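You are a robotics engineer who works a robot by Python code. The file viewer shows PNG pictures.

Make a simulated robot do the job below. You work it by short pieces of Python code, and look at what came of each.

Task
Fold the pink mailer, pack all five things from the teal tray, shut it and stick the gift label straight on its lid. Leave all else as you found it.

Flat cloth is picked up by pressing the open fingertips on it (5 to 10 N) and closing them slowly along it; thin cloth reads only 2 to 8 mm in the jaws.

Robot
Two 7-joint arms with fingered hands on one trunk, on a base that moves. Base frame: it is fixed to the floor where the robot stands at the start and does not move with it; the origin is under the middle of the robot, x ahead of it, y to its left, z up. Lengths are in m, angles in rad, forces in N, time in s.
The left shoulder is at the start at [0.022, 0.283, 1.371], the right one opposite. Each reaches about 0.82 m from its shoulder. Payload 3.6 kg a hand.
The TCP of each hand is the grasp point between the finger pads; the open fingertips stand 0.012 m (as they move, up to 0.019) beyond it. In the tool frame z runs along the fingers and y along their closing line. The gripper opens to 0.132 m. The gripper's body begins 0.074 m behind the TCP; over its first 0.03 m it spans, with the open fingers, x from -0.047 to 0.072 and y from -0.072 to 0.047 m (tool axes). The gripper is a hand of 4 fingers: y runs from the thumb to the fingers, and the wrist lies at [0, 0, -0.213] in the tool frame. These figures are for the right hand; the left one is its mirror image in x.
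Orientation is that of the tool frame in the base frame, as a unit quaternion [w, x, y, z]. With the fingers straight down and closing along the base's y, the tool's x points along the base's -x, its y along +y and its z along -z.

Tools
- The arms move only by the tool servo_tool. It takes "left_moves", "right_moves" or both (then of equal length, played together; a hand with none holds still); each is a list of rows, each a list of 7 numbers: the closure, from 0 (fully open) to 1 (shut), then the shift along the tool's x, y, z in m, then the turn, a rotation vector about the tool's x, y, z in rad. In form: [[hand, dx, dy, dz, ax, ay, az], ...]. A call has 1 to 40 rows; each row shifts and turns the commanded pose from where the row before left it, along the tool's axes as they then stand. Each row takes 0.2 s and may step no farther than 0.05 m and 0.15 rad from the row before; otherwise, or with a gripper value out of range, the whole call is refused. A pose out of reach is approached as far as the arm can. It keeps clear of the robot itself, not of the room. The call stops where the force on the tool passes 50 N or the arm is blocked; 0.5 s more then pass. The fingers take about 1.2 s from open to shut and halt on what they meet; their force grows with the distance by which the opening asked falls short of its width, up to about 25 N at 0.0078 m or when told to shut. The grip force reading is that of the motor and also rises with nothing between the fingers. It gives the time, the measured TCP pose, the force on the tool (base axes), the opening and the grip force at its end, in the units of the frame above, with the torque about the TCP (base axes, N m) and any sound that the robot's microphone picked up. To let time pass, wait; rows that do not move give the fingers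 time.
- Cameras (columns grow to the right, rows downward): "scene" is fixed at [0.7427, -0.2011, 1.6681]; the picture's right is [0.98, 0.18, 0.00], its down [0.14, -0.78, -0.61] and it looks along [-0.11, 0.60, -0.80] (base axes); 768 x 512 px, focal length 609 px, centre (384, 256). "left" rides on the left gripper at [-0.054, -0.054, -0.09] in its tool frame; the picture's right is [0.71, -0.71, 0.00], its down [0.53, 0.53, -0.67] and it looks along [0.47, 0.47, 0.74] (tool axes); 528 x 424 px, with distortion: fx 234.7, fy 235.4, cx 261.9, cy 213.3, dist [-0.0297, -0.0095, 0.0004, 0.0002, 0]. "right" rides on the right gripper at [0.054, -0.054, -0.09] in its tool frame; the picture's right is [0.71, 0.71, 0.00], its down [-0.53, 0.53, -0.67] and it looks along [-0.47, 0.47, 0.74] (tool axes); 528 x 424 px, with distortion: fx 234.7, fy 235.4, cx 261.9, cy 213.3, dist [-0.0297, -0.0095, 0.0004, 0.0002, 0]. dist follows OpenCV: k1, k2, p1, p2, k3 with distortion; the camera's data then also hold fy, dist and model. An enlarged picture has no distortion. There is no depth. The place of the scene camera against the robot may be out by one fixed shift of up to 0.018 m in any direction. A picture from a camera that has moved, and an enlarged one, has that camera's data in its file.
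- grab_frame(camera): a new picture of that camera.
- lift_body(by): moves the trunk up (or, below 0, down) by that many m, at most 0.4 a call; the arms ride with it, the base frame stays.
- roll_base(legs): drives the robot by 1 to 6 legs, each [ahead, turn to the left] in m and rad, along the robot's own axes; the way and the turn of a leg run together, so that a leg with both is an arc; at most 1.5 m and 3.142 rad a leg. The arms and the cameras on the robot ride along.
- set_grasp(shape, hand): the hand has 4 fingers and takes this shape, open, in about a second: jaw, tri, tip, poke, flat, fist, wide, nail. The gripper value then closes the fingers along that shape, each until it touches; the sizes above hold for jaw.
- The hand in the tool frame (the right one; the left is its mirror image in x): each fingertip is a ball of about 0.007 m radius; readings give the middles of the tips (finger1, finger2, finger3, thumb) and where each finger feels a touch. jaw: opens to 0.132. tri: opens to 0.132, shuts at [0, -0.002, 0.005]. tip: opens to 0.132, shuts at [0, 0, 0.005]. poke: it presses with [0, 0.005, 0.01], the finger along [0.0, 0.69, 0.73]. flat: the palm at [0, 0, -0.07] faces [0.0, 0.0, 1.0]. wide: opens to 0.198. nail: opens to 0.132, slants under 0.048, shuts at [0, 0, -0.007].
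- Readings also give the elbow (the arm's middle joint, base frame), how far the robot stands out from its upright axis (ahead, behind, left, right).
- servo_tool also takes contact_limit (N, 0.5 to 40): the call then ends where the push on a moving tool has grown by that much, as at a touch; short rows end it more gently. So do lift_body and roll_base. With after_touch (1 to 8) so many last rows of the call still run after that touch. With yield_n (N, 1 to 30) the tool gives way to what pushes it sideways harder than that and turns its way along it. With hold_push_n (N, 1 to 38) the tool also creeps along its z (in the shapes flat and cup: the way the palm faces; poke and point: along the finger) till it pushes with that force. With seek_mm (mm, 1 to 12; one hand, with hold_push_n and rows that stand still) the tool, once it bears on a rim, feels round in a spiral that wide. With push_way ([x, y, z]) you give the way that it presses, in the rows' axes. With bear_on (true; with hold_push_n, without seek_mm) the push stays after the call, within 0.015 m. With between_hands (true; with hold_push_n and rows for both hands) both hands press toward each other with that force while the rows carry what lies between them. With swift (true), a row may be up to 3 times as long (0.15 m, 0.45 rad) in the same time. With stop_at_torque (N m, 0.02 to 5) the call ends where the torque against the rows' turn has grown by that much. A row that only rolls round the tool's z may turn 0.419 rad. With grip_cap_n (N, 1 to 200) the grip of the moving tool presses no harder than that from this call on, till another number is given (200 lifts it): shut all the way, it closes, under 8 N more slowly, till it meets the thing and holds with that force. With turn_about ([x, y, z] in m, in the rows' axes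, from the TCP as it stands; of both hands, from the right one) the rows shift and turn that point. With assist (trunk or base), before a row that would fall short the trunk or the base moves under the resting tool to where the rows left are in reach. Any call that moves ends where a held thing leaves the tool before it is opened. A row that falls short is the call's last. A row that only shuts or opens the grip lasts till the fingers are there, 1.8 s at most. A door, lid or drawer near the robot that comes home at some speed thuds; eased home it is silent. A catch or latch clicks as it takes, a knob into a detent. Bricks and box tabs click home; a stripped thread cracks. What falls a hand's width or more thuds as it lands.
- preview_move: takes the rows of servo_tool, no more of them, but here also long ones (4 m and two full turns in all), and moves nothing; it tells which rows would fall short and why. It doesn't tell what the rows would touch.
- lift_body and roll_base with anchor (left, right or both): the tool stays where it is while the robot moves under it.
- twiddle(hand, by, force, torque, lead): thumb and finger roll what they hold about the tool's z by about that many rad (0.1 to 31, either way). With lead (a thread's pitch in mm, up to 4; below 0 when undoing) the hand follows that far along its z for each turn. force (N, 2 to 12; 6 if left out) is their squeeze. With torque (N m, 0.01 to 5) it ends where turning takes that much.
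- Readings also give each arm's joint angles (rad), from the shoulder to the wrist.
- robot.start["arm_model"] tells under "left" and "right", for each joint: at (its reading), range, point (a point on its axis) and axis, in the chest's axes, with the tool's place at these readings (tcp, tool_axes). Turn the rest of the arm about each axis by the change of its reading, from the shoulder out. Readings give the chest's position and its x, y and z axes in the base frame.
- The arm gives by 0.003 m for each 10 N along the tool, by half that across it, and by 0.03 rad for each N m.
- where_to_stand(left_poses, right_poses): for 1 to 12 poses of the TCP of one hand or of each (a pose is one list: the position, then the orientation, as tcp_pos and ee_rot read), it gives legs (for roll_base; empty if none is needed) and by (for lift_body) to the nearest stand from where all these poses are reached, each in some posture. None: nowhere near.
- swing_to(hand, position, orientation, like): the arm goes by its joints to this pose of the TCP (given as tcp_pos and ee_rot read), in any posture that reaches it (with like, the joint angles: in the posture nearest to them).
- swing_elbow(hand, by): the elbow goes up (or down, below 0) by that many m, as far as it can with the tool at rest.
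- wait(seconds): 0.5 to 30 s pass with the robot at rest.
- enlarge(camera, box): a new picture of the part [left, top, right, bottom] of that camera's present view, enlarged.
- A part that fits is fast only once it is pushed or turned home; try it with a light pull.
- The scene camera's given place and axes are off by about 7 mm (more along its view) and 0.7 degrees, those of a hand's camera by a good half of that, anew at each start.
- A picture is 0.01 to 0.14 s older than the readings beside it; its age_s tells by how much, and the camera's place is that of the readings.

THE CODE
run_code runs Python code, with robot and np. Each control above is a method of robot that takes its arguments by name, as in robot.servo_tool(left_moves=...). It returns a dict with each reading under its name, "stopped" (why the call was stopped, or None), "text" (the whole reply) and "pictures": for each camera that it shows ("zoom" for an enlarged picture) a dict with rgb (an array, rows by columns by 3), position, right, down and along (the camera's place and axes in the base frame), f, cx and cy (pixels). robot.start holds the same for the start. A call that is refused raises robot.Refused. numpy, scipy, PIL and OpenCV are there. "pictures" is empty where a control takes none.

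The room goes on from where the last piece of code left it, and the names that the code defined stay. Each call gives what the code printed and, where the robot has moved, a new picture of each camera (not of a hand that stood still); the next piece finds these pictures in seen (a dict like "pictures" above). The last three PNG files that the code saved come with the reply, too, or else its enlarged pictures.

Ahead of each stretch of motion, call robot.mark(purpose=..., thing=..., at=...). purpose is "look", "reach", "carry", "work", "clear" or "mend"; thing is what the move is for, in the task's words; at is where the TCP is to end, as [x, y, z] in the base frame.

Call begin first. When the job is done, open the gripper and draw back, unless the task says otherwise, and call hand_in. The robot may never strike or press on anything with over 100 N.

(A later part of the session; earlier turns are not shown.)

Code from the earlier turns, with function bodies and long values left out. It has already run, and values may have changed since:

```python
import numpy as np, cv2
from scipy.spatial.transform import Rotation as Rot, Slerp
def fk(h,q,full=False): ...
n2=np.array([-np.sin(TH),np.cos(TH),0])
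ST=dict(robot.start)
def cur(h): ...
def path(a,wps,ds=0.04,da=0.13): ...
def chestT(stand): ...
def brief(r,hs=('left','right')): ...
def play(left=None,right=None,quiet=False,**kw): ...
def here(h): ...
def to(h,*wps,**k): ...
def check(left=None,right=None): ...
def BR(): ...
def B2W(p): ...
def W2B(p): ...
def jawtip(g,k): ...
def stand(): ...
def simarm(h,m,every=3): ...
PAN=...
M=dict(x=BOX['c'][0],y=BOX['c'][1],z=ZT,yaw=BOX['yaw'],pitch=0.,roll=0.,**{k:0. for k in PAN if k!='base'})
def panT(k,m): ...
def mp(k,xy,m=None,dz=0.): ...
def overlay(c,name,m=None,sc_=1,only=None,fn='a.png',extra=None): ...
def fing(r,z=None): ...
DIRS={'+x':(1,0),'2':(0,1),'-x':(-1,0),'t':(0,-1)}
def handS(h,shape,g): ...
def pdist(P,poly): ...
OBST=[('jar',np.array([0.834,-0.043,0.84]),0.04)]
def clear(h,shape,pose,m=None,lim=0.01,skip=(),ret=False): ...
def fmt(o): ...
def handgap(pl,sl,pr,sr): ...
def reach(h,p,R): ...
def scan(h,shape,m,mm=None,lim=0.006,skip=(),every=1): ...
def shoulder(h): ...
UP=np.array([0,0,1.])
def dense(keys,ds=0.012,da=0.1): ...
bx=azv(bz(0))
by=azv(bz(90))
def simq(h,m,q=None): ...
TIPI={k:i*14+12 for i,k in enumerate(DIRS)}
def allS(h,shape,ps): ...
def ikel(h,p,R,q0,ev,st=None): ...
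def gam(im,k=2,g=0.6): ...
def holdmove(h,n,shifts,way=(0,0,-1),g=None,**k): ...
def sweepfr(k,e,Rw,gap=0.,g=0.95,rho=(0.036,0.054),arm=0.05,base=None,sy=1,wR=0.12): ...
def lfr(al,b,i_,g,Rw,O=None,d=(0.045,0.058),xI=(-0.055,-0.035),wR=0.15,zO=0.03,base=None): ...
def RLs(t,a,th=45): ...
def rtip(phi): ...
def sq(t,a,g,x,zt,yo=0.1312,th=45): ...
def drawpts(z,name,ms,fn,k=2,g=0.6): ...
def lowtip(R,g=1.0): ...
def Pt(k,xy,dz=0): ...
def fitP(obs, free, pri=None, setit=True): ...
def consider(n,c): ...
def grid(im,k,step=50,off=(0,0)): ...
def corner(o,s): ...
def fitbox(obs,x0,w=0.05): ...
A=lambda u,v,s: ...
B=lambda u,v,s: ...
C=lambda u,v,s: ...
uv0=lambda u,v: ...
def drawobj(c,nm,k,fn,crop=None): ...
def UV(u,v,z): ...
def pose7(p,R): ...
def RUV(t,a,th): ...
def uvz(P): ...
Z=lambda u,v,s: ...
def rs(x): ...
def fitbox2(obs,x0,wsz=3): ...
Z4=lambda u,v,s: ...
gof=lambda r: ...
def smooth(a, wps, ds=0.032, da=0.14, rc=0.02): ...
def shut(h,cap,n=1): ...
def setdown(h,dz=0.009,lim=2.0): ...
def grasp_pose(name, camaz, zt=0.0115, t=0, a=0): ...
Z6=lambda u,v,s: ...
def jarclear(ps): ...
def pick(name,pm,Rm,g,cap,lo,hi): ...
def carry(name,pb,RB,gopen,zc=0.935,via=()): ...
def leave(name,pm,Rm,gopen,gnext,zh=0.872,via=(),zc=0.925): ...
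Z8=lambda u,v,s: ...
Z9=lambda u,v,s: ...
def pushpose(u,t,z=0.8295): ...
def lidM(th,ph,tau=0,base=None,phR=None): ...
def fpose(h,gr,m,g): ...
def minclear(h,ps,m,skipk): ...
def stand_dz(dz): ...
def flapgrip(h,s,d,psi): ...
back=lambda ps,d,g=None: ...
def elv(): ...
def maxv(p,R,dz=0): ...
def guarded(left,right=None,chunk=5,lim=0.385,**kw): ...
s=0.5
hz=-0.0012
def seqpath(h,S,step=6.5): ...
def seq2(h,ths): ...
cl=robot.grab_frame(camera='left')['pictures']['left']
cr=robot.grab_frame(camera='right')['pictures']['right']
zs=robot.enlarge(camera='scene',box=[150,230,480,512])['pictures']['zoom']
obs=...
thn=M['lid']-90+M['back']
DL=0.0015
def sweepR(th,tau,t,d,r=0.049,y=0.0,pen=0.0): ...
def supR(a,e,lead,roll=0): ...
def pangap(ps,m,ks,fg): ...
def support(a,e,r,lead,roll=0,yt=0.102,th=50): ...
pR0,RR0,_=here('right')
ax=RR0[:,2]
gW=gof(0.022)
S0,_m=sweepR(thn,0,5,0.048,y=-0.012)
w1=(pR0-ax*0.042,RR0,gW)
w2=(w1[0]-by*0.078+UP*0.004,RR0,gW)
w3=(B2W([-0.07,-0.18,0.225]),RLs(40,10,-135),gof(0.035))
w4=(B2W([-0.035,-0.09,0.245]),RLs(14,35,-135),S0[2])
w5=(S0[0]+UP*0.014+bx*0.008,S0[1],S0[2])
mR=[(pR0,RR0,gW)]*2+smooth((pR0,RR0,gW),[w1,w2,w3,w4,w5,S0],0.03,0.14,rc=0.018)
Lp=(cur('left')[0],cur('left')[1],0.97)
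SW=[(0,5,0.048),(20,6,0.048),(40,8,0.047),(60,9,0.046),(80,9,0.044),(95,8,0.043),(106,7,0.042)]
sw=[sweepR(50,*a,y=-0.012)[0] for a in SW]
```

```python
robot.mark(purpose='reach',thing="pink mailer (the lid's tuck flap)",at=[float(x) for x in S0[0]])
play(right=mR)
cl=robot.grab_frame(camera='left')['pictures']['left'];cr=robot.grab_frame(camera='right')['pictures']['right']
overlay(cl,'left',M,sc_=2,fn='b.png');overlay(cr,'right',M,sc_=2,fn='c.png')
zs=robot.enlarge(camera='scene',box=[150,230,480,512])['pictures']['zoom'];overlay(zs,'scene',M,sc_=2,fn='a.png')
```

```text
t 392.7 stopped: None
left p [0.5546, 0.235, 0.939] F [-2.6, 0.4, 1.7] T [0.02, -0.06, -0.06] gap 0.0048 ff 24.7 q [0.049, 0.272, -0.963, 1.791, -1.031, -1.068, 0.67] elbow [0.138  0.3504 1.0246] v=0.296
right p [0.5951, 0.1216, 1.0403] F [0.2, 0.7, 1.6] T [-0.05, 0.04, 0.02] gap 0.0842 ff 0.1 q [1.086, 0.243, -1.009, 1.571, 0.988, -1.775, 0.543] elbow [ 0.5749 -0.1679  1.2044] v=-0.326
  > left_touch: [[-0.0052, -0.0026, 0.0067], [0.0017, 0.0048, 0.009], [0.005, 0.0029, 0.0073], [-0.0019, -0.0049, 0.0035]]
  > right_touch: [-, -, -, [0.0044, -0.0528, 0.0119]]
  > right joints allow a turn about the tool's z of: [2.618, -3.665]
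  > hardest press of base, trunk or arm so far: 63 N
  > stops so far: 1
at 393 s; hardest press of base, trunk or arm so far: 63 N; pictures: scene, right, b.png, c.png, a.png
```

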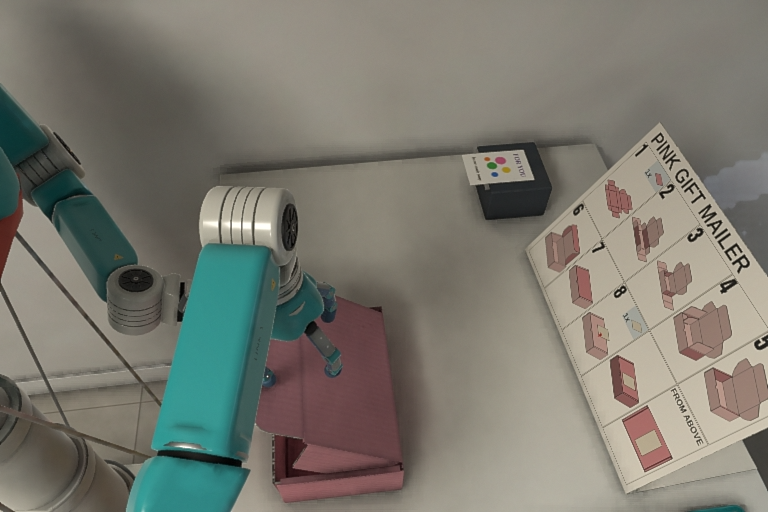

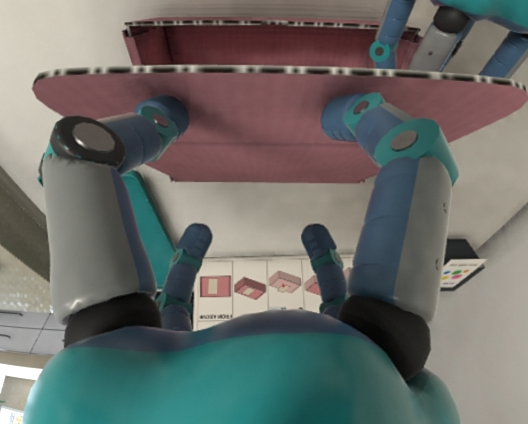

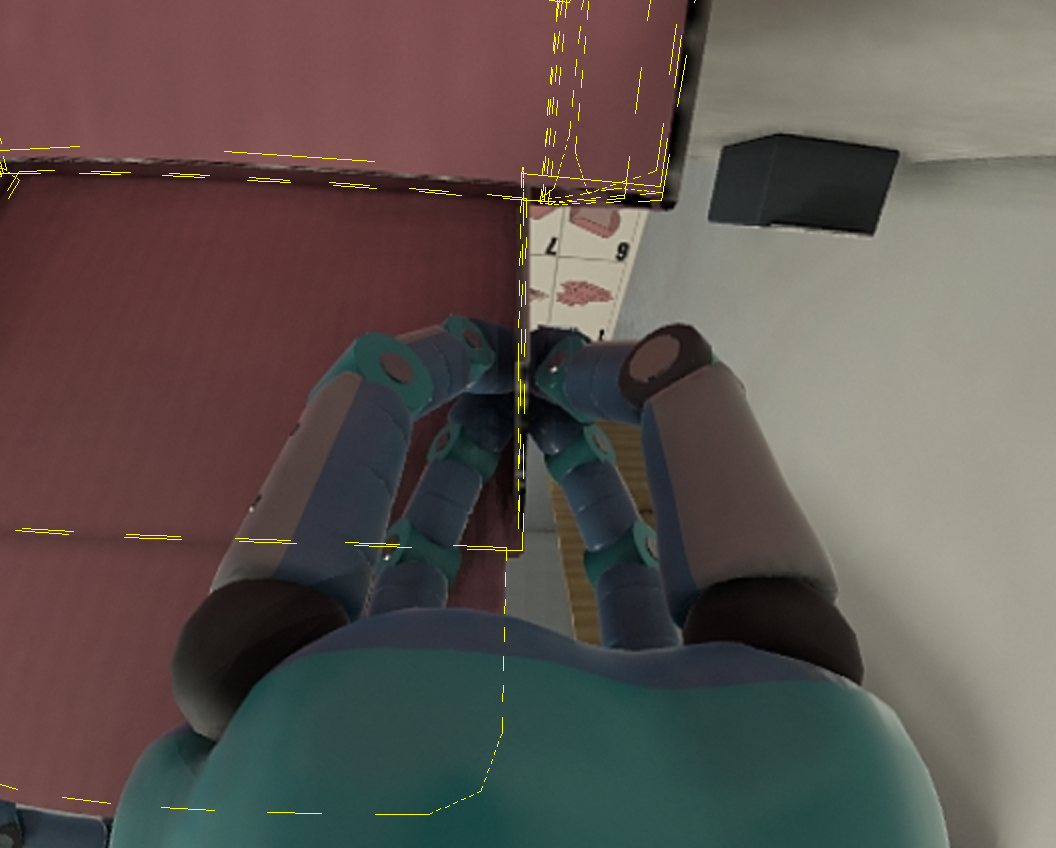

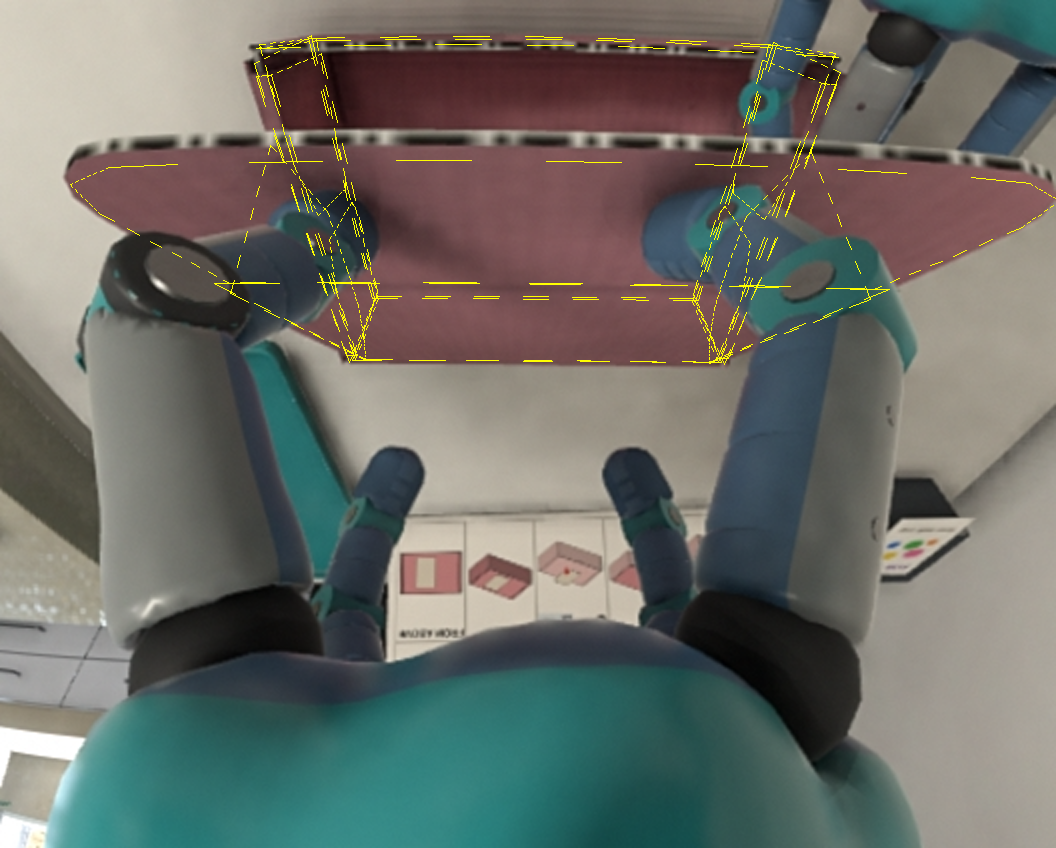

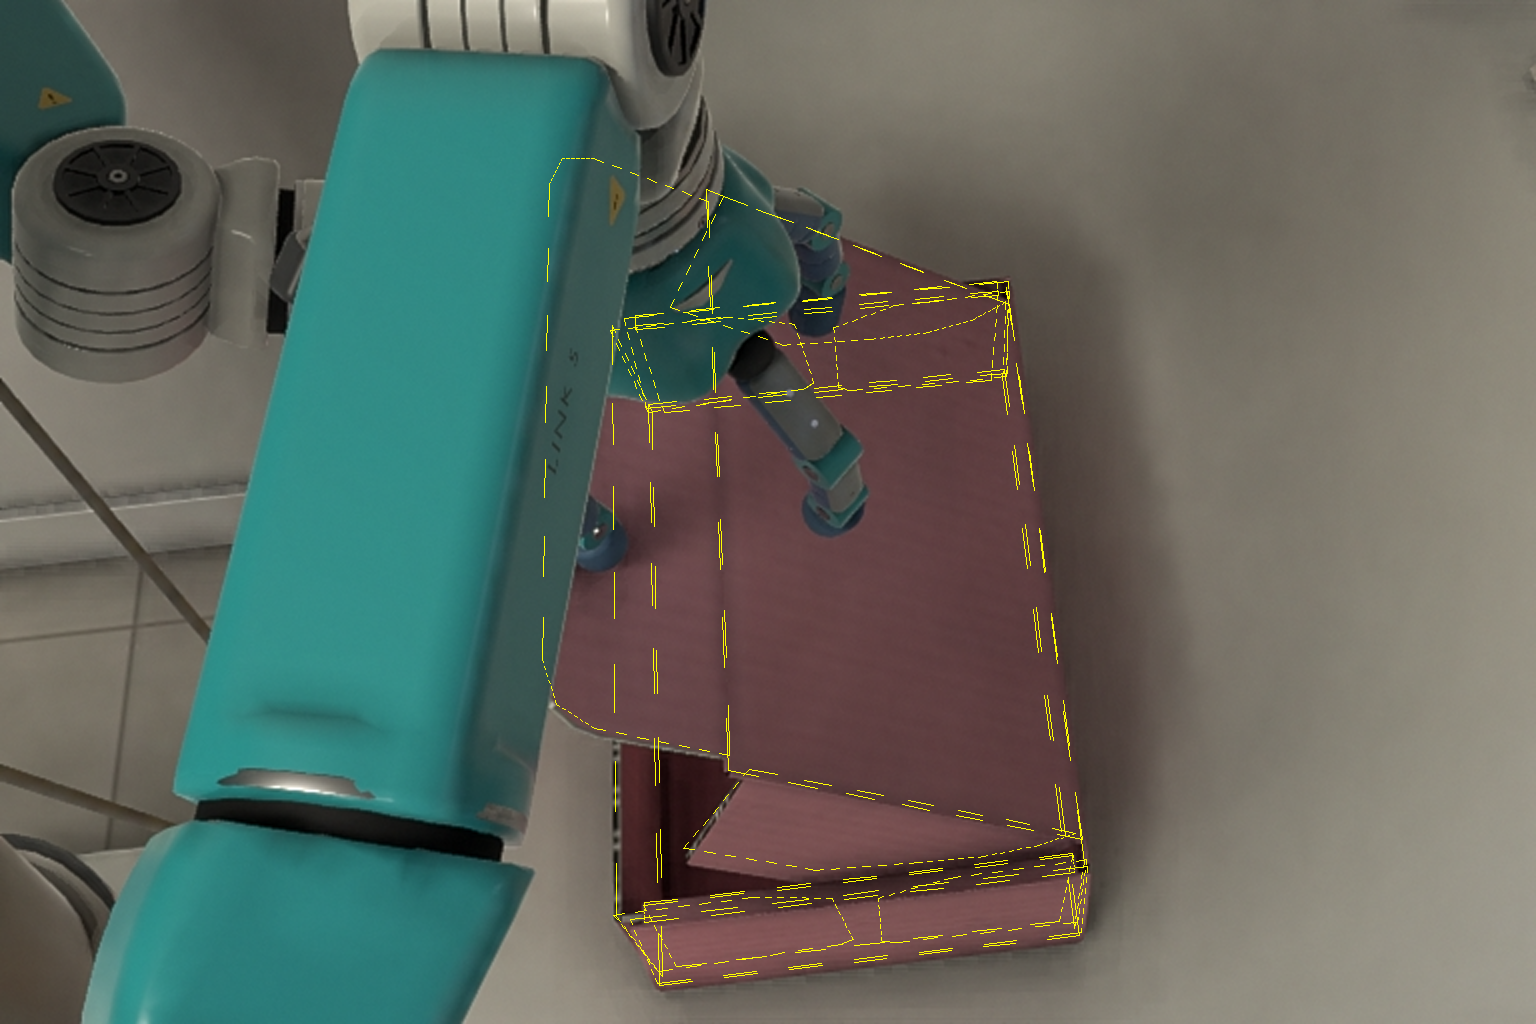

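```python
M.update(lid=50.3,flR=87.5,flL=89);thn=M['lid']-90+M['back']
SUP,tipS=support(-63,12,0.062,'-x',th=50.5);print(tipS)
pL0,RL0,_=here('left');ax=RL0[:,2]
w1=(pL0-ax*0.042,RL0,gW);w2=(w1[0]+by*0.05,Rot.from_rotvec(Rot.from_matrix(SUP[1]@RL0.T).as_rotvec()*0.3).as_matrix()@RL0,gof(0.028))
pre=(SUP[0]+by*0.028-bx*0.022+UP*0.016,SUP[1],SUP[2]);fin=(SUP[0]-bx*0.004+UP*0.004,SUP[1],SUP[2])
mL=[(pL0,RL0,gW)]*2+smooth((pL0,RL0,gW),[w1,w2,pre,fin],0.024,0.12,rc=0.012)
print(len(mL));scan('left','jaw',mL[2:],M,0.007);print(min(handgap(ps,'jaw',here('right'),'jaw')[0] for ps in mL))
simarm('left',mL,2);check(left=mL)
```

```text
[-0.0442  0.102   0.0787]
16
0 t_d/flL:1 +x_d/flL:4
12 -x_d/flL:1 -x_d/bL:5 -x_d/iL:5 -x_d/oL:7
13 -x_d/flL:2 -x_d/bL:4 -x_d/iL:4 -x_d/oL:6 -x_m/oL:6 -x_m/bL:6 -x_d/feL:7
0.048
0 [ 0.05  0.27 -0.96  1.79 -1.03 -1.07  0.67] e0.0000 elbow u0.235 v0.295 z1.026
2 [ 0.02  0.28 -0.98  1.83 -1.04 -1.09  0.66] e0.0000 elbow u0.225 v0.297 z1.025
4 [-0.04  0.42 -0.98  1.99 -0.96 -1.01  0.66] e0.0000 elbow u0.205 v0.340 z1.036
6 [-0.02  0.66 -0.93  2.07 -0.75 -0.75  0.77] e0.0001 elbow u0.212 v0.407 z1.070
8 [ 0.05  0.78 -0.9   1.99 -0.63 -0.43  0.9 ] e0.0000 elbow u0.234 v0.437 z1.095
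10 [ 0.12  0.81 -0.86  1.82 -0.56 -0.07  1.01] e0.0000 elbow u0.255 v0.445 z1.105
12 [ 0.2   0.78 -0.82  1.58 -0.51  0.33  1.06] e0.0000 elbow u0.282 v0.436 z1.104
14 [ 0.31  0.67 -0.84  1.33 -0.48  0.54  1.06] e0.0000 elbow u0.318 v0.404 z1.093
15 [ 0.32  0.65 -0.85  1.31 -0.48  0.54  1.06] e0.0001 elbow u0.322 v0.398 z1.091
PREVIEW: every row is in reach
at 393 s; hardest press of base, trunk or arm so far: 63 N; pictures: scene
```

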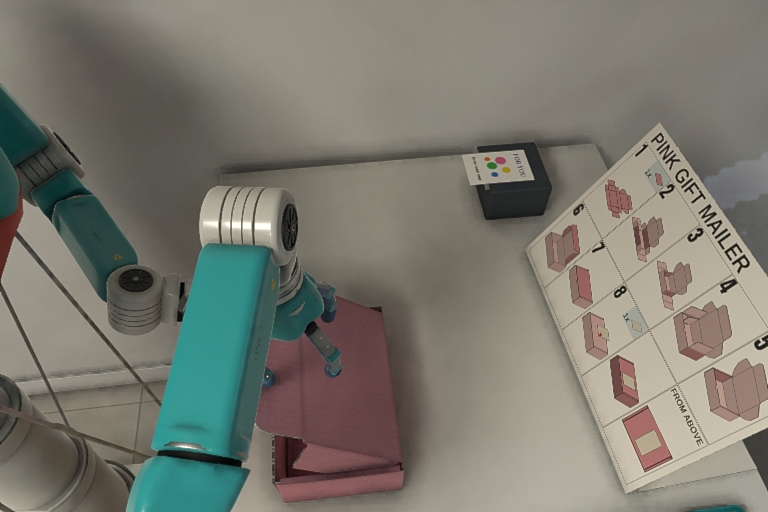

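```python
Q=simq('left',mL)
for i0 in(0,4,5):
    q0=Q[i0][0] if i0 else np.array(ST['left_joint angles']);p,R,g=mL[i0]
    print('row',i0,'elbow',uvz(Q[i0][2]))
    for ev in(0.30,0.26,0.22,0.18,0.14):
        q,e,el=ikel('left',p,R,q0,ev);out=simq('left',mL[i0:],q)
        print('  start',uvz(el),np.round(q,2),'max v %.3f'%max(o[2]@n2 for o in out),'end',np.round(out[-1][0],2))
```

```text
row 0 elbow [0.2351 0.2952 1.0257]
  start [0.2427 0.3    1.0276] [ 0.08  0.29 -0.99  1.79 -1.01 -1.1   0.69] max v 0.446 end [ 0.31  0.63 -0.81  1.31 -0.54  0.55  1.1 ]
  start [0.1919 0.26   1.0192] [-0.09  0.15 -0.8   1.78 -1.11 -0.88  0.55] max v 0.447 end [ 0.41  0.71 -1.02  1.31 -0.18  0.51  0.86]
  start [0.1589 0.22   1.0211] [-0.21  0.01 -0.66  1.78 -1.17 -0.71  0.43] max v 0.449 end [ 0.47  0.74 -1.14  1.31  0.05  0.5   0.7 ]
  start [0.1366 0.18   1.0293] [-0.3  -0.12 -0.55  1.77 -1.2  -0.54  0.32] max v 0.452 end [ 0.52  0.76 -1.23  1.31  0.21  0.51  0.59]
  start [0.1227 0.14   1.0425] [-0.38 -0.26 -0.45  1.77 -1.21 -0.39  0.19] max v 0.453 end [ 0.55  0.77 -1.29  1.32  0.31  0.52  0.52]
row 4 elbow [0.2048 0.3405 1.0364]
  start [0.1538 0.3    1.0283] [-0.2   0.28 -0.81  1.99 -0.98 -0.81  0.49] max v 0.447 end [ 0.41  0.71 -1.03  1.31 -0.16  0.51  0.84]
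  start [0.1206 0.26   1.0289] [-0.32  0.15 -0.68  1.98 -0.97 -0.65  0.33] max v 0.449 end [ 0.47  0.74 -1.14  1.31  0.06  0.5   0.69]
  start [0.0978 0.22   1.0347] [-0.41  0.02 -0.58  1.98 -0.91 -0.51  0.14] max v 0.452 end [ 0.52  0.76 -1.24  1.31  0.23  0.51  0.58]
  start [0.0829 0.18   1.0447] [-0.49 -0.11 -0.5   1.97 -0.78 -0.39 -0.11] max v 0.454 end [ 0.58  0.78 -1.34  1.32  0.4   0.53  0.46]
  start [0.0753 0.14   1.0584] [-0.56 -0.24 -0.42  1.97 -0.5  -0.29 -0.49] max v 0.457 end [ 0.68  0.79 -1.52  1.32  0.67  0.58  0.29]
row 5 elbow [0.2064 0.3766 1.052 ]
  start [0.1257 0.3    1.0337] [-0.3   0.27 -0.65  2.04 -0.73 -0.58  0.27] max v 0.450 end [ 0.48  0.74 -1.16  1.31  0.08  0.5   0.68]
  start [0.1024 0.26   1.034 ] [-0.38  0.14 -0.54  2.04 -0.59 -0.48  0.  ] max v 0.453 end [ 0.55  0.77 -1.29  1.32  0.32  0.52  0.52]
  start [0.0869 0.22   1.0385] [-0.45  0.01 -0.45  2.03 -0.38 -0.4  -0.32] max v 0.456 end [ 0.65  0.79 -1.46  1.32  0.58  0.56  0.34]
  start [0.0781 0.18   1.0466] [-0.51 -0.12 -0.37  2.03 -0.09 -0.37 -0.72] max v 0.461 end [ 0.76  0.79 -1.66  1.32  0.84  0.64  0.19]
  start [0.0757 0.14   1.0582] [-0.56 -0.26 -0.29  2.02  0.22 -0.38 -1.15] max v 0.380 end [ 0.16  0.39 -0.38  1.3   1.96 -0.79 -1.72]
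at 393 s; hardest press of base, trunk or arm so far: 63 N; pictures: none, as the robot has not moved
```

```python
def armsim(h,m,q=None):
    # damped least-squares tracking, as the controller seems to do
    return simq(h,m,q)
res=[]
import itertools,time
t0=time.time()
for (a,e,r,roll) in((-63,12,0.062,0),(-55,22,0.068,0),(-50,30,0.073,0),(-45,35,0.073,0)):
    S_,tp=support(a,e,r,'-x',roll=roll,th=50.5)
    o={}
    for tau in(0,50,106):
        for k,v in clear('left','jaw',S_,lidM(50.5,89,tau),0.012,skip=[('-x_'+j,k) for j in'dm' for k in('bL','iL','oL','flL','feL')]).items(): o[k]=min(o.get(k,1),v)
    print(a,e,np.round(tp,4),fmt(o),uvz(S_[0]-0.213*S_[1][:,2]),maxv(S_[0],S_[1]))
    pre=(S_[0]+by*0.028-bx*0.022+UP*0.016,S_[1],S_[2])
    for em,am in((13,-20),(40,-5),(55,-15),(-10,-20)):
        mid=(B2W([-0.075,0.175,0.125]),supR(am-1e-3,em,'-x',roll=-25) if False else Rot.from_rotvec(BR()@np.array([0,0,np.radians(am)])).as_matrix()@Rot.from_rotvec(by*np.radians(em-13)).as_matrix()@RL0,gof(0.03))
        mm=path((pL0,RL0,gW),[w1,(w1[0]+by*0.035,RL0,gW),mid,pre,S_],0.024,0.12);out=simq('left',mm)
        print('   mid',em,am,len(mm),'v',np.round([o[2]@n2 for o in out][::2],2),np.round(out[-1][0],2))
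print(time.time()-t0)
```

```text
-63 12 [-0.0442  0.102   0.0787] 2_d/lid:8 2_d/flL:8 t_d/table:11 [0.5485 0.2791 0.9455] 0.421
   mid 13 -20 17 v [0.3  0.32 0.37 0.43 0.45 0.45 0.44 0.42 0.39] [ 0.29  0.59 -0.74  1.27 -0.65  0.6   1.16]
   mid 40 -5 19 v [0.3  0.32 0.34 0.36 0.39 0.43 0.45 0.46 0.44 0.41] [ 0.63  0.77 -1.43  1.28  0.52  0.57  0.39]
   mid 55 -15 22 v [0.3  0.32 0.34 0.36 0.38 0.39 0.42 0.44 0.46 0.45 0.42] [ 0.83  0.76 -1.78  1.28  0.97  0.71  0.14]
   mid -10 -20 20 v [0.3  0.32 0.35 0.38 0.41 0.43 0.45 0.46 0.44 0.35] [ 1.23  0.58 -2.54  1.35 -1.42 -1.12  2.97]
-55 22 [-0.0446  0.102   0.0767] t_d/table:7 [0.5296 0.2654 0.9798] 0.441
   mid 13 -20 16 v [0.3  0.32 0.37 0.43 0.45 0.46 0.46 0.44] [ 0.41  0.78 -1.05  1.51 -0.39  0.17  1.15]
   mid 40 -5 18 v [0.3  0.32 0.34 0.36 0.39 0.42 0.45 0.46 0.45] [ 0.56  0.84 -1.3   1.51  0.68  0.19  0.21]
   mid 55 -15 21 v [0.3  0.32 0.34 0.36 0.38 0.39 0.41 0.43 0.45 0.46 0.43] [ 0.71  0.86 -1.54  1.51  1.19  0.32 -0.16]
   mid -10 -20 20 v [0.3  0.32 0.35 0.38 0.41 0.43 0.45 0.46 0.47 0.45] [ 0.73  0.86 -1.56  1.51 -1.93 -0.33  2.97]
-50 30 [-0.0457  0.102   0.0751] t_d/table:5 [0.5234 0.2523 1.0056] 0.449
   mid 13 -20 16 v [0.3  0.32 0.37 0.43 0.45 0.46 0.47 0.46] [ 0.53  0.87 -1.23  1.63 -0.07 -0.09  1.  ]
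   mid 40 -5 17 v [0.3  0.32 0.34 0.36 0.39 0.42 0.44 0.46 0.44] [ 0.43  0.83 -1.08  1.63  0.77 -0.13  0.06]
   mid 55 -15 20 v [0.3  0.32 0.34 0.36 0.38 0.39 0.41 0.42 0.44 0.44] [ 0.3   0.74 -0.86  1.63  1.11 -0.27 -0.42]
   mid -10 -20 20 v [0.3  0.32 0.35 0.38 0.41 0.43 0.44 0.46 0.47 0.46] [ 0.58  0.88 -1.31  1.63 -0.53 -0.11  1.5 ]
-45 35 [-0.0452  0.102   0.0741] t_d/table:8 [0.5147 0.2386 1.0206] 0.451
   mid 13 -20 16 v [0.3  0.32 0.37 0.43 0.45 0.46 0.47 0.46] [ 0.54  0.88 -1.23  1.72  0.09 -0.28  0.89]
   mid 40 -5 16 v [0.3  0.32 0.34 0.36 0.39 0.42 0.44 0.44] [ 0.3   0.75 -0.87  1.71  0.65 -0.39  0.09]
   mid 55 -15 19 v [0.3  0.32 0.34 0.36 0.38 0.39 0.41 0.42 0.43 0.4 ] [ 0.19  0.65 -0.69  1.7   0.78 -0.49 -0.2 ]
   mid -10 -20 20 v [0.3  0.32 0.35 0.38 0.41 0.42 0.44 0.46 0.47 0.46] [ 0.63  0.9  -1.37  1.72 -0.17 -0.28  1.24]
3.546612024307251
at 393 s; hardest press of base, trunk or arm so far: 63 N; pictures: none, as the robot has not moved
```

```python
def lowest(p,R,q):
    best=None;c,Rc=chestT(stand());v0=(Rc@fk('left',q,True)[2][3]+c)@n2
    for ev in np.arange(v0,0.08,-0.015):
        q,e,el=ikel('left',p,R,q,ev)
        if best is None or el[2]<best[1][2]: best=(q,el)
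        elif el[2]>best[1][2]+0.002: break
    return best
for (a,e,r) in((-63,12,0.062),(-55,20,0.066),(-48,30,0.072)):
    S_,tp=support(a,e,r,'-x',th=50.5);pre=(S_[0]+by*0.028-bx*0.022+UP*0.016,S_[1],S_[2])
    for em,am in((13,-20),(35,-15),(48,-25)):
        mid=(B2W([-0.075,0.175,0.125]),Rot.from_rotvec(np.array([0,0,np.radians(am)])).as_matrix()@Rot.from_rotvec(by*np.radians(em-13)).as_matrix()@RL0,gof(0.03))
        mm=path((pL0,RL0,gW),[w1,(w1[0]+by*0.035,RL0,gW),mid,pre,S_],0.024,0.12);out=simq('left',mm);V=[o[2]@n2 for o in out]
        i0=max(i for i in range(len(V)) if max(V[:i+1])<0.388)
        q,el=lowest(mm[i0][0],mm[i0][1],out[i0][0]);o2=simq('left',mm[i0:],q)
        print(a,e,'mid',em,am,'split',i0,'/',len(mm),'elbow',uvz(out[i0][2]),'->',uvz(el),np.round(q,2),'then max v %.3f'%max(o[2]@n2 for o in o2),'end',np.round(o2[-1][0],2),'err %.4f'%max(o[1] for o in o2))
```

```text
-63 12 mid 13 -20 split 4 / 17 elbow [0.2017 0.3673 1.0474] -> [0.1213 0.2923 1.0332] [-0.31  0.25 -0.67  2.   -0.99 -0.62  0.37] then max v 0.449 end [ 0.43  0.7  -1.05  1.28 -0.12  0.52  0.82] err 0.0001
-63 12 mid 35 -15 split 5 / 18 elbow [0.2149 0.3741 1.051 ] -> [0.1273 0.2841 1.0303] [-0.3   0.22 -0.61  2.1  -0.59 -0.8  -0.04] then max v 0.467 end [ 0.77  0.77 -1.68  1.28  0.85  0.66  0.2 ] err 0.0001
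-63 12 mid 48 -25 split 6 / 21 elbow [0.2284 0.3817 1.0558] -> [0.1299 0.2767 1.0286] [-0.29  0.19 -0.57  2.13 -0.43 -0.86 -0.24] then max v 0.406 end [ 0.17  0.39 -0.39  1.26  1.99 -0.79 -1.75] err 0.0001
-55 20 mid 13 -20 split 4 / 16 elbow [0.2017 0.3673 1.0474] -> [0.1213 0.2923 1.0332] [-0.31  0.25 -0.67  2.   -0.99 -0.62  0.37] then max v 0.457 end [ 0.43  0.79 -1.1   1.49  0.03  0.19  0.75] err 0.0001
-55 20 mid 35 -15 split 5 / 17 elbow [0.2149 0.3741 1.051 ] -> [0.1273 0.2841 1.0303] [-0.3   0.22 -0.61  2.1  -0.59 -0.8  -0.04] then max v 0.463 end [ 0.66  0.85 -1.48  1.49  1.07  0.33 -0.08] err 0.0002
-55 20 mid 48 -25 split 6 / 20 elbow [0.2284 0.3817 1.0558] -> [0.1299 0.2767 1.0286] [-0.29  0.19 -0.57  2.13 -0.43 -0.86 -0.24] then max v 0.400 end [ 0.12  0.48 -0.47  1.47  1.7  -0.55 -1.36] err 0.0002
-48 30 mid 13 -20 split 4 / 16 elbow [0.2017 0.3673 1.0474] -> [0.1213 0.2923 1.0332] [-0.31  0.25 -0.67  2.   -0.99 -0.62  0.37] then max v 0.467 end [ 0.45  0.84 -1.12  1.65  0.28 -0.14  0.59] err 0.0001
-48 30 mid 35 -15 split 5 / 16 elbow [0.2149 0.3741 1.051 ] -> [0.1273 0.2841 1.0303] [-0.3   0.22 -0.61  2.1  -0.59 -0.8  -0.04] then max v 0.444 end [ 0.24  0.7  -0.78  1.65  1.01 -0.32 -0.38] err 0.0001
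-48 30 mid 48 -25 split 6 / 19 elbow [0.2284 0.3817 1.0558] -> [0.1299 0.2767 1.0286] [-0.29  0.19 -0.57  2.13 -0.43 -0.86 -0.24] then max v 0.379 end [ 0.07  0.43 -0.41  1.64  1.07 -0.62 -0.77] err 0.0001
at 393 s; hardest press of base, trunk or arm so far: 63 N; pictures: none, as the robot has not moved
```

```python
SUP,tipS=support(-50,29,0.07,'-x',th=50.5,yt=0.101);print(np.round(tipS,4),fmt(clear('left','jaw',SUP,lidM(50.5,89,106),0.012)))
W_,Rr_,N_=allS('left','jaw',SUP);dl=BR().T@(W_[TIPI['-x']]-W_[TIPI['-x']-3]);dl/=np.linalg.norm(dl);print('link dir',dl,'normal',np.cross([-0.77,0,0.64],dl))
pre=(SUP[0]+by*0.026-bx*0.024+UP*0.02,SUP[1],SUP[2]);fin=(SUP[0]-bx*0.005+UP*0.004,SUP[1],SUP[2])
Rm_=Rot.from_rotvec(np.array([0,0,np.radians(-25)])).as_matrix()@Rot.from_rotvec(by*np.radians(36)).as_matrix()@RL0
mid=(B2W([-0.078,0.18,0.125]),Rm_,gof(0.034))
mm=path((pL0,RL0,gW),[w1,(w1[0]+by*0.038,RL0,gW),mid,pre,fin],0.022,0.12);out=simq('left',mm);V=np.array([o[2]@n2 for o in out]);print(V.round(3))
scan('left','jaw',mm,M,0.008);print(min(handgap(ps,'jaw',here('right'),'jaw')[0] for ps in mm))
for i0 in(5,6,7):
    q,el=lowest(mm[i0][0],mm[i0][1],out[i0][0]);o2=simq('left',mm[i0:],q);print(i0,uvz(out[i0][2]),uvz(el),np.round([o[2]@n2 for o in o2],3),np.round(o2[-1][0],2))
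```

```text
[-0.0442  0.101   0.0748] -x_d/bL:0 -x_d/iL:0 -x_d/flL:0 -x_m/flL:3 -x_d/oL:3 -x_d/feL:3 -x_m/oL:5 -x_m/bL:5 -x_m/iL:6 t_d/table:7 -x_m/feL:7
link dir [ 0.4093 -0.7782 -0.4763] normal [ 0.498  -0.1048  0.5992]
[0.299 0.302 0.318 0.334 0.351 0.368 0.385 0.401 0.416 0.429 0.439 0.446 0.451 0.454 0.457 0.459 0.462 0.449 0.436]
0 t_d/flL:1 +x_d/flL:5
17 -x_d/flL:4 -x_d/bL:6 -x_d/iL:6 -x_d/oL:7
18 -x_d/flL:2 -x_d/bL:3 -x_d/iL:3 -x_m/flL:5 -x_d/oL:7 -x_d/feL:7
0.047
5 [0.214  0.3682 1.0481] [0.1254 0.2782 1.0298] [0.278 0.304 0.326 0.345 0.361 0.373 0.379 0.384 0.388 0.393 0.399 0.405 0.393 0.381] [ 0.11  0.54 -0.53  1.64  1.16 -0.51 -0.74]
6 [0.2278 0.3852 1.0577] [0.1216 0.2652 1.0292] [0.265 0.289 0.308 0.324 0.337 0.342 0.346 0.351 0.355 0.359 0.361 0.351 0.34 ] [ 0.04  0.38 -0.34  1.64  1.11 -0.69 -0.88]
7 [0.2439 0.4013 1.0691] [0.1303 0.2663 1.0272] [0.266 0.286 0.301 0.314 0.318 0.322 0.326 0.33  0.333 0.334 0.325 0.315] [ 0.02  0.28 -0.24  1.63  1.07 -0.78 -0.95]
at 393 s; hardest press of base, trunk or arm so far: 63 N; pictures: none, as the robot has not moved
```

```python
import inspect
print(M)
print(len(mm), gW)
for c in ['scene','left','right']:
    r=robot.grab_frame(camera=c)
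    from PIL import Image
    Image.fromarray(r['pictures'][c]['rgb']).save(f'/tmp/{c}.png')
```

```text
{'x': np.float64(0.6212088498289757), 'y': np.float64(0.14408128260530098), 'z': 0.8215, 'yaw': np.float64(17.080249186089745), 'pitch': 0, 'roll': 0, 'front': np.float64(84.37054923966915), 'back': 89.0, 'lid': 50.3, 'tuck': 0, 'feL': 90, 'beL': 90, 'flL': 89, 'oL': 90, 'bL': 90, 'iL': 90, 'feR': 90, 'beR': 90, 'flR': 87.5, 'oR': 90, 'bR': 89, 'iR': 91}
19 0.7727272727272726
at 393 s; hardest press of base, trunk or arm so far: 63 N; pictures: scene.png, left.png, right.png
```

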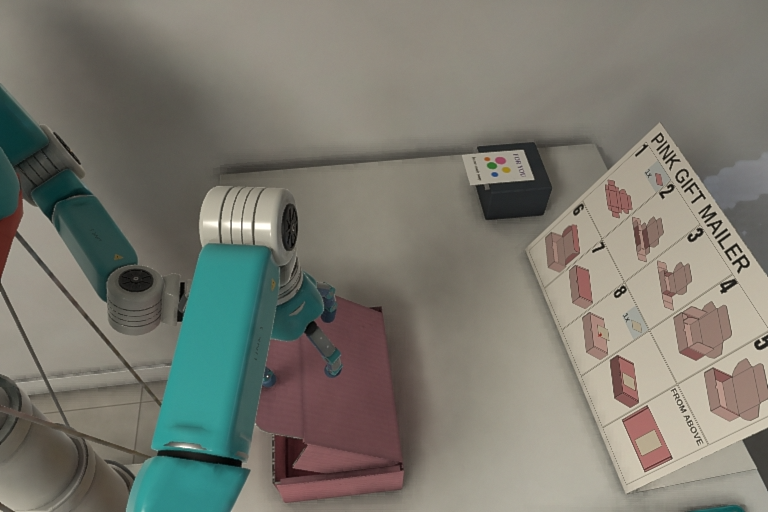

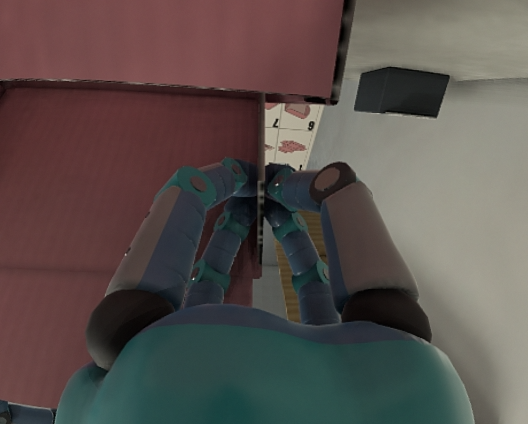

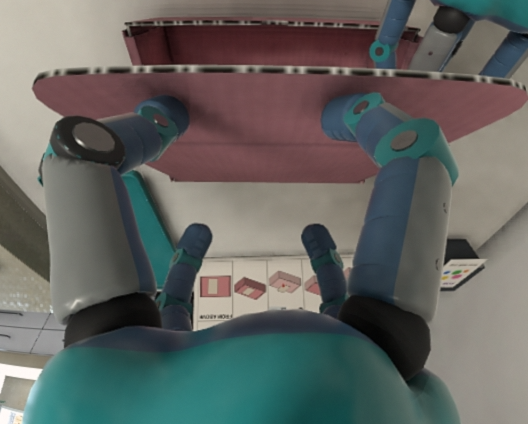

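```python
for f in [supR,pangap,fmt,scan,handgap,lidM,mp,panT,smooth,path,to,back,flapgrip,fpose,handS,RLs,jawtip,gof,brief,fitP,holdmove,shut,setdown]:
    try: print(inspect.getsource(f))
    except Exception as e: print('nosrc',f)
for k,v in PAN.items(): print(k,v)
print(DL)
for nm in ['w1','mid','pre','fin','SUP']:
    v=globals()[nm]; print(nm,np.round(W2B(v[0]),4),v[2])
for i,r in enumerate(mm): print(i,np.round(W2B(r[0]),4),round(r[2],3))
print(OBST)
```

```text
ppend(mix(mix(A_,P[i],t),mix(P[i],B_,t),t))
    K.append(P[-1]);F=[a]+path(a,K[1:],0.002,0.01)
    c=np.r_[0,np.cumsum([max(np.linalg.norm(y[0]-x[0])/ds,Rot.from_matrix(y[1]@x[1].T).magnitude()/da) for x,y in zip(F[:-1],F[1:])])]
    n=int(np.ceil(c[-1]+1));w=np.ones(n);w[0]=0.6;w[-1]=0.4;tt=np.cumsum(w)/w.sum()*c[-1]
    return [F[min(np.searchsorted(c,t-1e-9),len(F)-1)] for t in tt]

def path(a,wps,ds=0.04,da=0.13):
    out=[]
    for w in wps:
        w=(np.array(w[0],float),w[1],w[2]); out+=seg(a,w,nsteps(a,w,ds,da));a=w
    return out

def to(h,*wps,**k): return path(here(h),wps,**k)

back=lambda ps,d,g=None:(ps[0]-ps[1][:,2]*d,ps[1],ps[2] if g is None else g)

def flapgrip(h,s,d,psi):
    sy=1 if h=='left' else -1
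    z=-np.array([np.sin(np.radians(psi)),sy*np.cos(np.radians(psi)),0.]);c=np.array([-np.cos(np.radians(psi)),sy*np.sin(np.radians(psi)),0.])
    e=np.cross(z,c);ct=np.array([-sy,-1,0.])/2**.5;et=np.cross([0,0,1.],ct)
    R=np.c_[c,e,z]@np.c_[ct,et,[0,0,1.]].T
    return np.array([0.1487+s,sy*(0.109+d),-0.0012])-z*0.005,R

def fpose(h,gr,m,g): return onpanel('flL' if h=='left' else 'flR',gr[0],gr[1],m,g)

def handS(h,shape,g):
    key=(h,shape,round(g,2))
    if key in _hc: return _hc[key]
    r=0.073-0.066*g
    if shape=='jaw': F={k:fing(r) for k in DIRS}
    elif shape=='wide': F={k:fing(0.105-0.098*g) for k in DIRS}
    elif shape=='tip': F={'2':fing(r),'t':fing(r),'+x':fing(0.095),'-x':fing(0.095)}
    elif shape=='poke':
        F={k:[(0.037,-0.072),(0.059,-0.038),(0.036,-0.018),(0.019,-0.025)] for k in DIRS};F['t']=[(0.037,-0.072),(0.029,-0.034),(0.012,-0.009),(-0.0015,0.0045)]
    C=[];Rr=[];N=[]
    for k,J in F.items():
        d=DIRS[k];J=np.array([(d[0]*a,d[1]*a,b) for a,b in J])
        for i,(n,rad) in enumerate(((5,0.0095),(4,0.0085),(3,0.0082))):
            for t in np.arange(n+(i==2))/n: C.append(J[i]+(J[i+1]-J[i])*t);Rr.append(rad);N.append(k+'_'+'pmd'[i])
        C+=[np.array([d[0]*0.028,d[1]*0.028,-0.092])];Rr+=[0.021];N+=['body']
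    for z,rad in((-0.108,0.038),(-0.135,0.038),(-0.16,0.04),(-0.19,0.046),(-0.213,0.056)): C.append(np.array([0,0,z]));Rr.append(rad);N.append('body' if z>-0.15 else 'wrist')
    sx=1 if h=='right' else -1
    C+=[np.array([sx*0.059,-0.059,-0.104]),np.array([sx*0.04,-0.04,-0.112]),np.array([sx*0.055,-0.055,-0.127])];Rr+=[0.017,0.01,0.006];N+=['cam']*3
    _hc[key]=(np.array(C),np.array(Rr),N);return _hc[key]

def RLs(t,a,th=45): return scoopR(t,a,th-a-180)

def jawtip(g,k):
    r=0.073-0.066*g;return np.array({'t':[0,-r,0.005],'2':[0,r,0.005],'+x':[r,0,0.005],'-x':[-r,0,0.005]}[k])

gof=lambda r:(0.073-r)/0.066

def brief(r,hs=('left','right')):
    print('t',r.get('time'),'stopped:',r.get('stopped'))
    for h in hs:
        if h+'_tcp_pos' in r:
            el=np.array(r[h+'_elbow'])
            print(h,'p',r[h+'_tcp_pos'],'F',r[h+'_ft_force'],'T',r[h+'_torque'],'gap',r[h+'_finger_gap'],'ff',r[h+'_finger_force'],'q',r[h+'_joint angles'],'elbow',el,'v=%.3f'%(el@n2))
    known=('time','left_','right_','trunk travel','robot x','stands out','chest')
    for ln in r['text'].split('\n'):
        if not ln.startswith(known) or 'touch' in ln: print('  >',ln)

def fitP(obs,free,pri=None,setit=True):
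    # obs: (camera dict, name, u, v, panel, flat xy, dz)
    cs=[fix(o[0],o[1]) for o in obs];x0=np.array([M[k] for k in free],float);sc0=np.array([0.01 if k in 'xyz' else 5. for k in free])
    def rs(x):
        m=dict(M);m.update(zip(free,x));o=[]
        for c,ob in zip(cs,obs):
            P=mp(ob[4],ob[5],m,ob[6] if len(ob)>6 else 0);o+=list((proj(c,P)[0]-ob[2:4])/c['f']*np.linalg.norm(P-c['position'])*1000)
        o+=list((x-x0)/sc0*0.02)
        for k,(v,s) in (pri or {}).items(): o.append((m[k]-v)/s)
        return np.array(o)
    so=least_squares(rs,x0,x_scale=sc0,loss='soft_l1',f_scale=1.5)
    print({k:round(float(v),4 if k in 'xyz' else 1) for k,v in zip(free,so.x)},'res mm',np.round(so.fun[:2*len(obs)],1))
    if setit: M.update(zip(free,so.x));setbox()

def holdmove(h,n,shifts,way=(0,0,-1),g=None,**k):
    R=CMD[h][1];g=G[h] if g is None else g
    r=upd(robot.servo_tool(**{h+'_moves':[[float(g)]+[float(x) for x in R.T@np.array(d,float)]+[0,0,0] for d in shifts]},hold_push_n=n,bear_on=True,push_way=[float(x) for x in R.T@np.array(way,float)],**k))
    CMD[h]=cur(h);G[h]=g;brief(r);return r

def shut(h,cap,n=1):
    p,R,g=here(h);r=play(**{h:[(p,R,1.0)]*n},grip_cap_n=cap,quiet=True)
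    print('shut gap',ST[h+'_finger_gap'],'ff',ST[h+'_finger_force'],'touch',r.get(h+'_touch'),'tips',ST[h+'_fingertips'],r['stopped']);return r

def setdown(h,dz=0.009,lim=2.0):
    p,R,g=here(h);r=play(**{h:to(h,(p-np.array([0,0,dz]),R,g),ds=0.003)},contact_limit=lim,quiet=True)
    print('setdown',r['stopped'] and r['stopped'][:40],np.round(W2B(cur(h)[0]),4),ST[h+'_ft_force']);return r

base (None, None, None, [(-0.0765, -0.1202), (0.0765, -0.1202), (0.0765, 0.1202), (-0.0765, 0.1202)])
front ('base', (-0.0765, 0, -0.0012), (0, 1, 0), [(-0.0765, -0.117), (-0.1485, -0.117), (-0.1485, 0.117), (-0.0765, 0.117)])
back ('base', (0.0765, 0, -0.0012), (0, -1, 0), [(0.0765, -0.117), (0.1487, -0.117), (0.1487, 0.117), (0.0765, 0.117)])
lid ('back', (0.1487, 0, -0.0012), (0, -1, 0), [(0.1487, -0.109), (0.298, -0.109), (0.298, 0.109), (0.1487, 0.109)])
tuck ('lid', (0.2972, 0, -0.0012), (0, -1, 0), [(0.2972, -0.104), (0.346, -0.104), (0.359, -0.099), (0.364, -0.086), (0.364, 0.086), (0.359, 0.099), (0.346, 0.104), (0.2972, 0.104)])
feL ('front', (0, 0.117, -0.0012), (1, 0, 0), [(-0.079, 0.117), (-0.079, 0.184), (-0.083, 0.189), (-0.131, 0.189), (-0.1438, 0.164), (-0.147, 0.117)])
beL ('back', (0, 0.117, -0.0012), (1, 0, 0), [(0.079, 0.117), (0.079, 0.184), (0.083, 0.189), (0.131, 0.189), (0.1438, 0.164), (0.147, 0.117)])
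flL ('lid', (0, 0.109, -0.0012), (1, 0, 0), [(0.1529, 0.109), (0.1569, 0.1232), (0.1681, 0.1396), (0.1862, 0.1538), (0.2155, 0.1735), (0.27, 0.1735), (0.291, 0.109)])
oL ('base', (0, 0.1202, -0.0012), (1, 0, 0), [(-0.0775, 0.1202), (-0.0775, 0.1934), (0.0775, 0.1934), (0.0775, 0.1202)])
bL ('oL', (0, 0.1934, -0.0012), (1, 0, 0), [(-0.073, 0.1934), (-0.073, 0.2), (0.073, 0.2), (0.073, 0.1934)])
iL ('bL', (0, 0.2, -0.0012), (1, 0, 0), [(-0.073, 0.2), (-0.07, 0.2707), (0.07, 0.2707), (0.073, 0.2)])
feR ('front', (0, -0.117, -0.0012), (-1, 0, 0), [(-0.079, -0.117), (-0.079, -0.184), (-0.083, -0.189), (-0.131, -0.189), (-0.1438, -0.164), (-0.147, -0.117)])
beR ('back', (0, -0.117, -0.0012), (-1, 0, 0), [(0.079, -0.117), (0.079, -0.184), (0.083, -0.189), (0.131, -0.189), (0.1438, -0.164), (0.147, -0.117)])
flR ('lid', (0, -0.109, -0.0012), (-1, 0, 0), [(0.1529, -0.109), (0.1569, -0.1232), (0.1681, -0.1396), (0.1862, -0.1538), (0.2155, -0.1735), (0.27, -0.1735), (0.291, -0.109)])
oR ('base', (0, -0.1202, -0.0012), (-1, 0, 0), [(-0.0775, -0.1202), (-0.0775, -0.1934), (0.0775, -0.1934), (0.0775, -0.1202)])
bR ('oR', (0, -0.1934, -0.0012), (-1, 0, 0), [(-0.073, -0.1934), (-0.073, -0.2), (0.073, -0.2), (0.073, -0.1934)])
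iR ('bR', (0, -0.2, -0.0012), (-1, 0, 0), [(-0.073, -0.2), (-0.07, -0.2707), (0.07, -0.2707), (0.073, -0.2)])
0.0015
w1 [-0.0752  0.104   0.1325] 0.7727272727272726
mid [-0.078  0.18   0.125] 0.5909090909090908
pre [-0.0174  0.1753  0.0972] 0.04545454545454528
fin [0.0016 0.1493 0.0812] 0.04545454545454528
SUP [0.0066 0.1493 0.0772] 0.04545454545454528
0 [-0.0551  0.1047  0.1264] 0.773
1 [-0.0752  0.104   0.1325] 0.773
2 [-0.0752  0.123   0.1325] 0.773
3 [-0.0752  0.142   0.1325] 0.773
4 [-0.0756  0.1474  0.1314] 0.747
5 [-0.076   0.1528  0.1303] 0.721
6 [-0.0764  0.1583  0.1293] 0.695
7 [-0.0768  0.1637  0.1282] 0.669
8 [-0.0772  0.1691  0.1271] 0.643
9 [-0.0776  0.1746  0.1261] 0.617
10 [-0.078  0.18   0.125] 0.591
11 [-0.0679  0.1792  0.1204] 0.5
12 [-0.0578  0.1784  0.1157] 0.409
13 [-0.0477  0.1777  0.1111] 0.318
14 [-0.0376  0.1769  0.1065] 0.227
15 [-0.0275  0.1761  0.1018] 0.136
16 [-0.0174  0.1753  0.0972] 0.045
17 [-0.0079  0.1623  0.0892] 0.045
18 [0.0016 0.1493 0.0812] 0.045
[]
at 393 s; hardest press of base, trunk or arm so far: 63 N; pictures: none, as the robot has not moved
```

```python
for e in (29,26,23,20):
    S,t=support(-50,e,0.07,'-x',th=50.5,yt=0.101)
    print(e,np.round(t,4),np.round(W2B(S[0]),4),fmt(clear('left','jaw',S,lidM(50.5,89),lim=0.012)))
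    for tau,tl,d in SW[::2]:
        ps,m=sweepR(50.5,tau,tl,d,y=-0.012)
        print('   tau',tau,fmt(clear('left','jaw',S,m,lim=0.008)))
```

```text
29 [-0.0442  0.101   0.0748] [0.0066 0.1493 0.0772] -x_d/bL:0 -x_d/iL:0 -x_d/flL:0 -x_m/flL:3 -x_d/oL:3 -x_d/feL:3 -x_m/oL:5 -x_m/bL:5 -x_m/iL:6 t_d/table:7 -x_m/feL:7
   tau 0 -x_d/bL:0 -x_d/iL:0 -x_d/flL:0 -x_m/flL:3 -x_d/oL:3 -x_d/feL:3 -x_m/oL:5 -x_m/bL:5 -x_m/iL:6 t_d/table:7 -x_m/feL:7
   tau 40 -x_d/bL:0 -x_d/iL:0 -x_d/flL:0 -x_m/flL:3 -x_d/oL:3 -x_d/feL:3 -x_m/oL:5 -x_m/bL:5 -x_m/iL:6 t_d/table:7 -x_m/feL:7
   tau 80 -x_d/bL:0 -x_d/iL:0 -x_d/flL:0 -x_m/flL:3 -x_d/oL:3 -x_d/feL:3 -x_m/oL:5 -x_m/bL:5 -x_m/iL:6 t_d/table:7 -x_m/feL:7
   tau 106 -x_d/bL:0 -x_d/iL:0 -x_d/flL:0 -x_m/flL:3 -x_d/oL:3 -x_d/feL:3 -x_m/oL:5 -x_m/bL:5 -x_m/iL:6 t_d/table:7 -x_m/feL:7
26 [-0.0442  0.101   0.0754] [0.0066 0.1494 0.0776] -x_d/bL:-0 -x_d/iL:-0 -x_d/flL:0 -x_d/oL:3 -x_d/feL:3 -x_m/flL:4 -x_m/oL:5 -x_m/bL:5 t_d/table:6 -x_m/iL:6 -x_m/feL:7
   tau 0 -x_d/bL:-0 -x_d/iL:-0 -x_d/flL:0 -x_d/oL:3 -x_d/feL:3 -x_m/flL:4 -x_m/oL:5 -x_m/bL:5 t_d/table:6 -x_m/iL:6 -x_m/feL:7
   tau 40 -x_d/bL:-0 -x_d/iL:-0 -x_d/flL:0 -x_d/oL:3 -x_d/feL:3 -x_m/flL:4 -x_m/oL:5 -x_m/bL:5 t_d/table:6 -x_m/iL:6 -x_m/feL:7
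   tau 80 -x_d/bL:-0 -x_d/iL:-0 -x_d/flL:0 -x_d/oL:3 -x_d/feL:3 -x_m/flL:4 -x_m/oL:5 -x_m/bL:5 t_d/table:6 -x_m/iL:6 -x_m/feL:7
   tau 106 -x_d/bL:-0 -x_d/iL:-0 -x_d/flL:0 -x_d/oL:3 -x_d/feL:3 -x_m/flL:4 -x_m/oL:5 -x_m/bL:5 t_d/table:6 -x_m/iL:6 -x_m/feL:7
23 [-0.0441  0.101   0.0761] [0.0066 0.1495 0.078 ] -x_d/bL:-0 -x_d/iL:0 -x_d/flL:0 -x_d/oL:3 -x_d/feL:3 -x_m/oL:4 -x_m/bL:4 -x_m/flL:4 t_d/table:5 -x_m/iL:6 -x_m/feL:7
   tau 0 -x_d/bL:-0 -x_d/iL:0 -x_d/flL:0 -x_d/oL:3 -x_d/feL:3 -x_m/oL:4 -x_m/bL:4 -x_m/flL:4 t_d/table:5 -x_m/iL:6 -x_m/feL:7
   tau 40 -x_d/bL:-0 -x_d/iL:0 -x_d/flL:0 -x_d/oL:3 -x_d/feL:3 -x_m/oL:4 -x_m/bL:4 -x_m/flL:4 t_d/table:5 -x_m/iL:6 -x_m/feL:7
   tau 80 -x_d/bL:-0 -x_d/iL:0 -x_d/flL:0 -x_d/oL:3 -x_d/feL:3 -x_m/oL:4 -x_m/bL:4 -x_m/flL:4 t_d/table:5 -x_m/iL:6 -x_m/feL:7
   tau 106 -x_d/bL:-0 -x_d/iL:0 -x_d/flL:0 -x_d/oL:3 -x_d/feL:3 -x_m/oL:4 -x_m/bL:4 -x_m/flL:4 t_d/table:5 -x_m/iL:6 -x_m/feL:7
20 [-0.044   0.101   0.0767] [0.0066 0.1496 0.0784] -x_d/bL:-0 -x_d/iL:-0 -x_d/flL:0 -x_d/oL:2 -x_d/feL:3 -x_m/oL:4 -x_m/bL:4 t_d/table:4 -x_m/flL:5 -x_m/iL:6 -x_m/feL:6
   tau 0 -x_d/bL:-0 -x_d/iL:-0 -x_d/flL:0 -x_d/oL:2 -x_d/feL:3 -x_m/oL:4 -x_m/bL:4 t_d/table:4 -x_m/flL:5 -x_m/iL:6 -x_m/feL:6
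   tau 40 -x_d/bL:-0 -x_d/iL:-0 -x_d/flL:0 -x_d/oL:2 -x_d/feL:3 -x_m/oL:4 -x_m/bL:4 t_d/table:4 -x_m/flL:5 -x_m/iL:6 -x_m/feL:6
   tau 80 -x_d/bL:-0 -x_d/iL:-0 -x_d/flL:0 -x_d/oL:2 -x_d/feL:3 -x_m/oL:4 -x_m/bL:4 t_d/table:4 -x_m/flL:5 -x_m/iL:6 -x_m/feL:6
   tau 106 -x_d/bL:-0 -x_d/iL:-0 -x_d/flL:0 -x_d/oL:2 -x_d/feL:3 -x_m/oL:4 -x_m/bL:4 t_d/table:4 -x_m/flL:5 -x_m/iL:6 -x_m/feL:6
at 393 s; hardest press of base, trunk or arm so far: 63 N; pictures: none, as the robot has not moved
```

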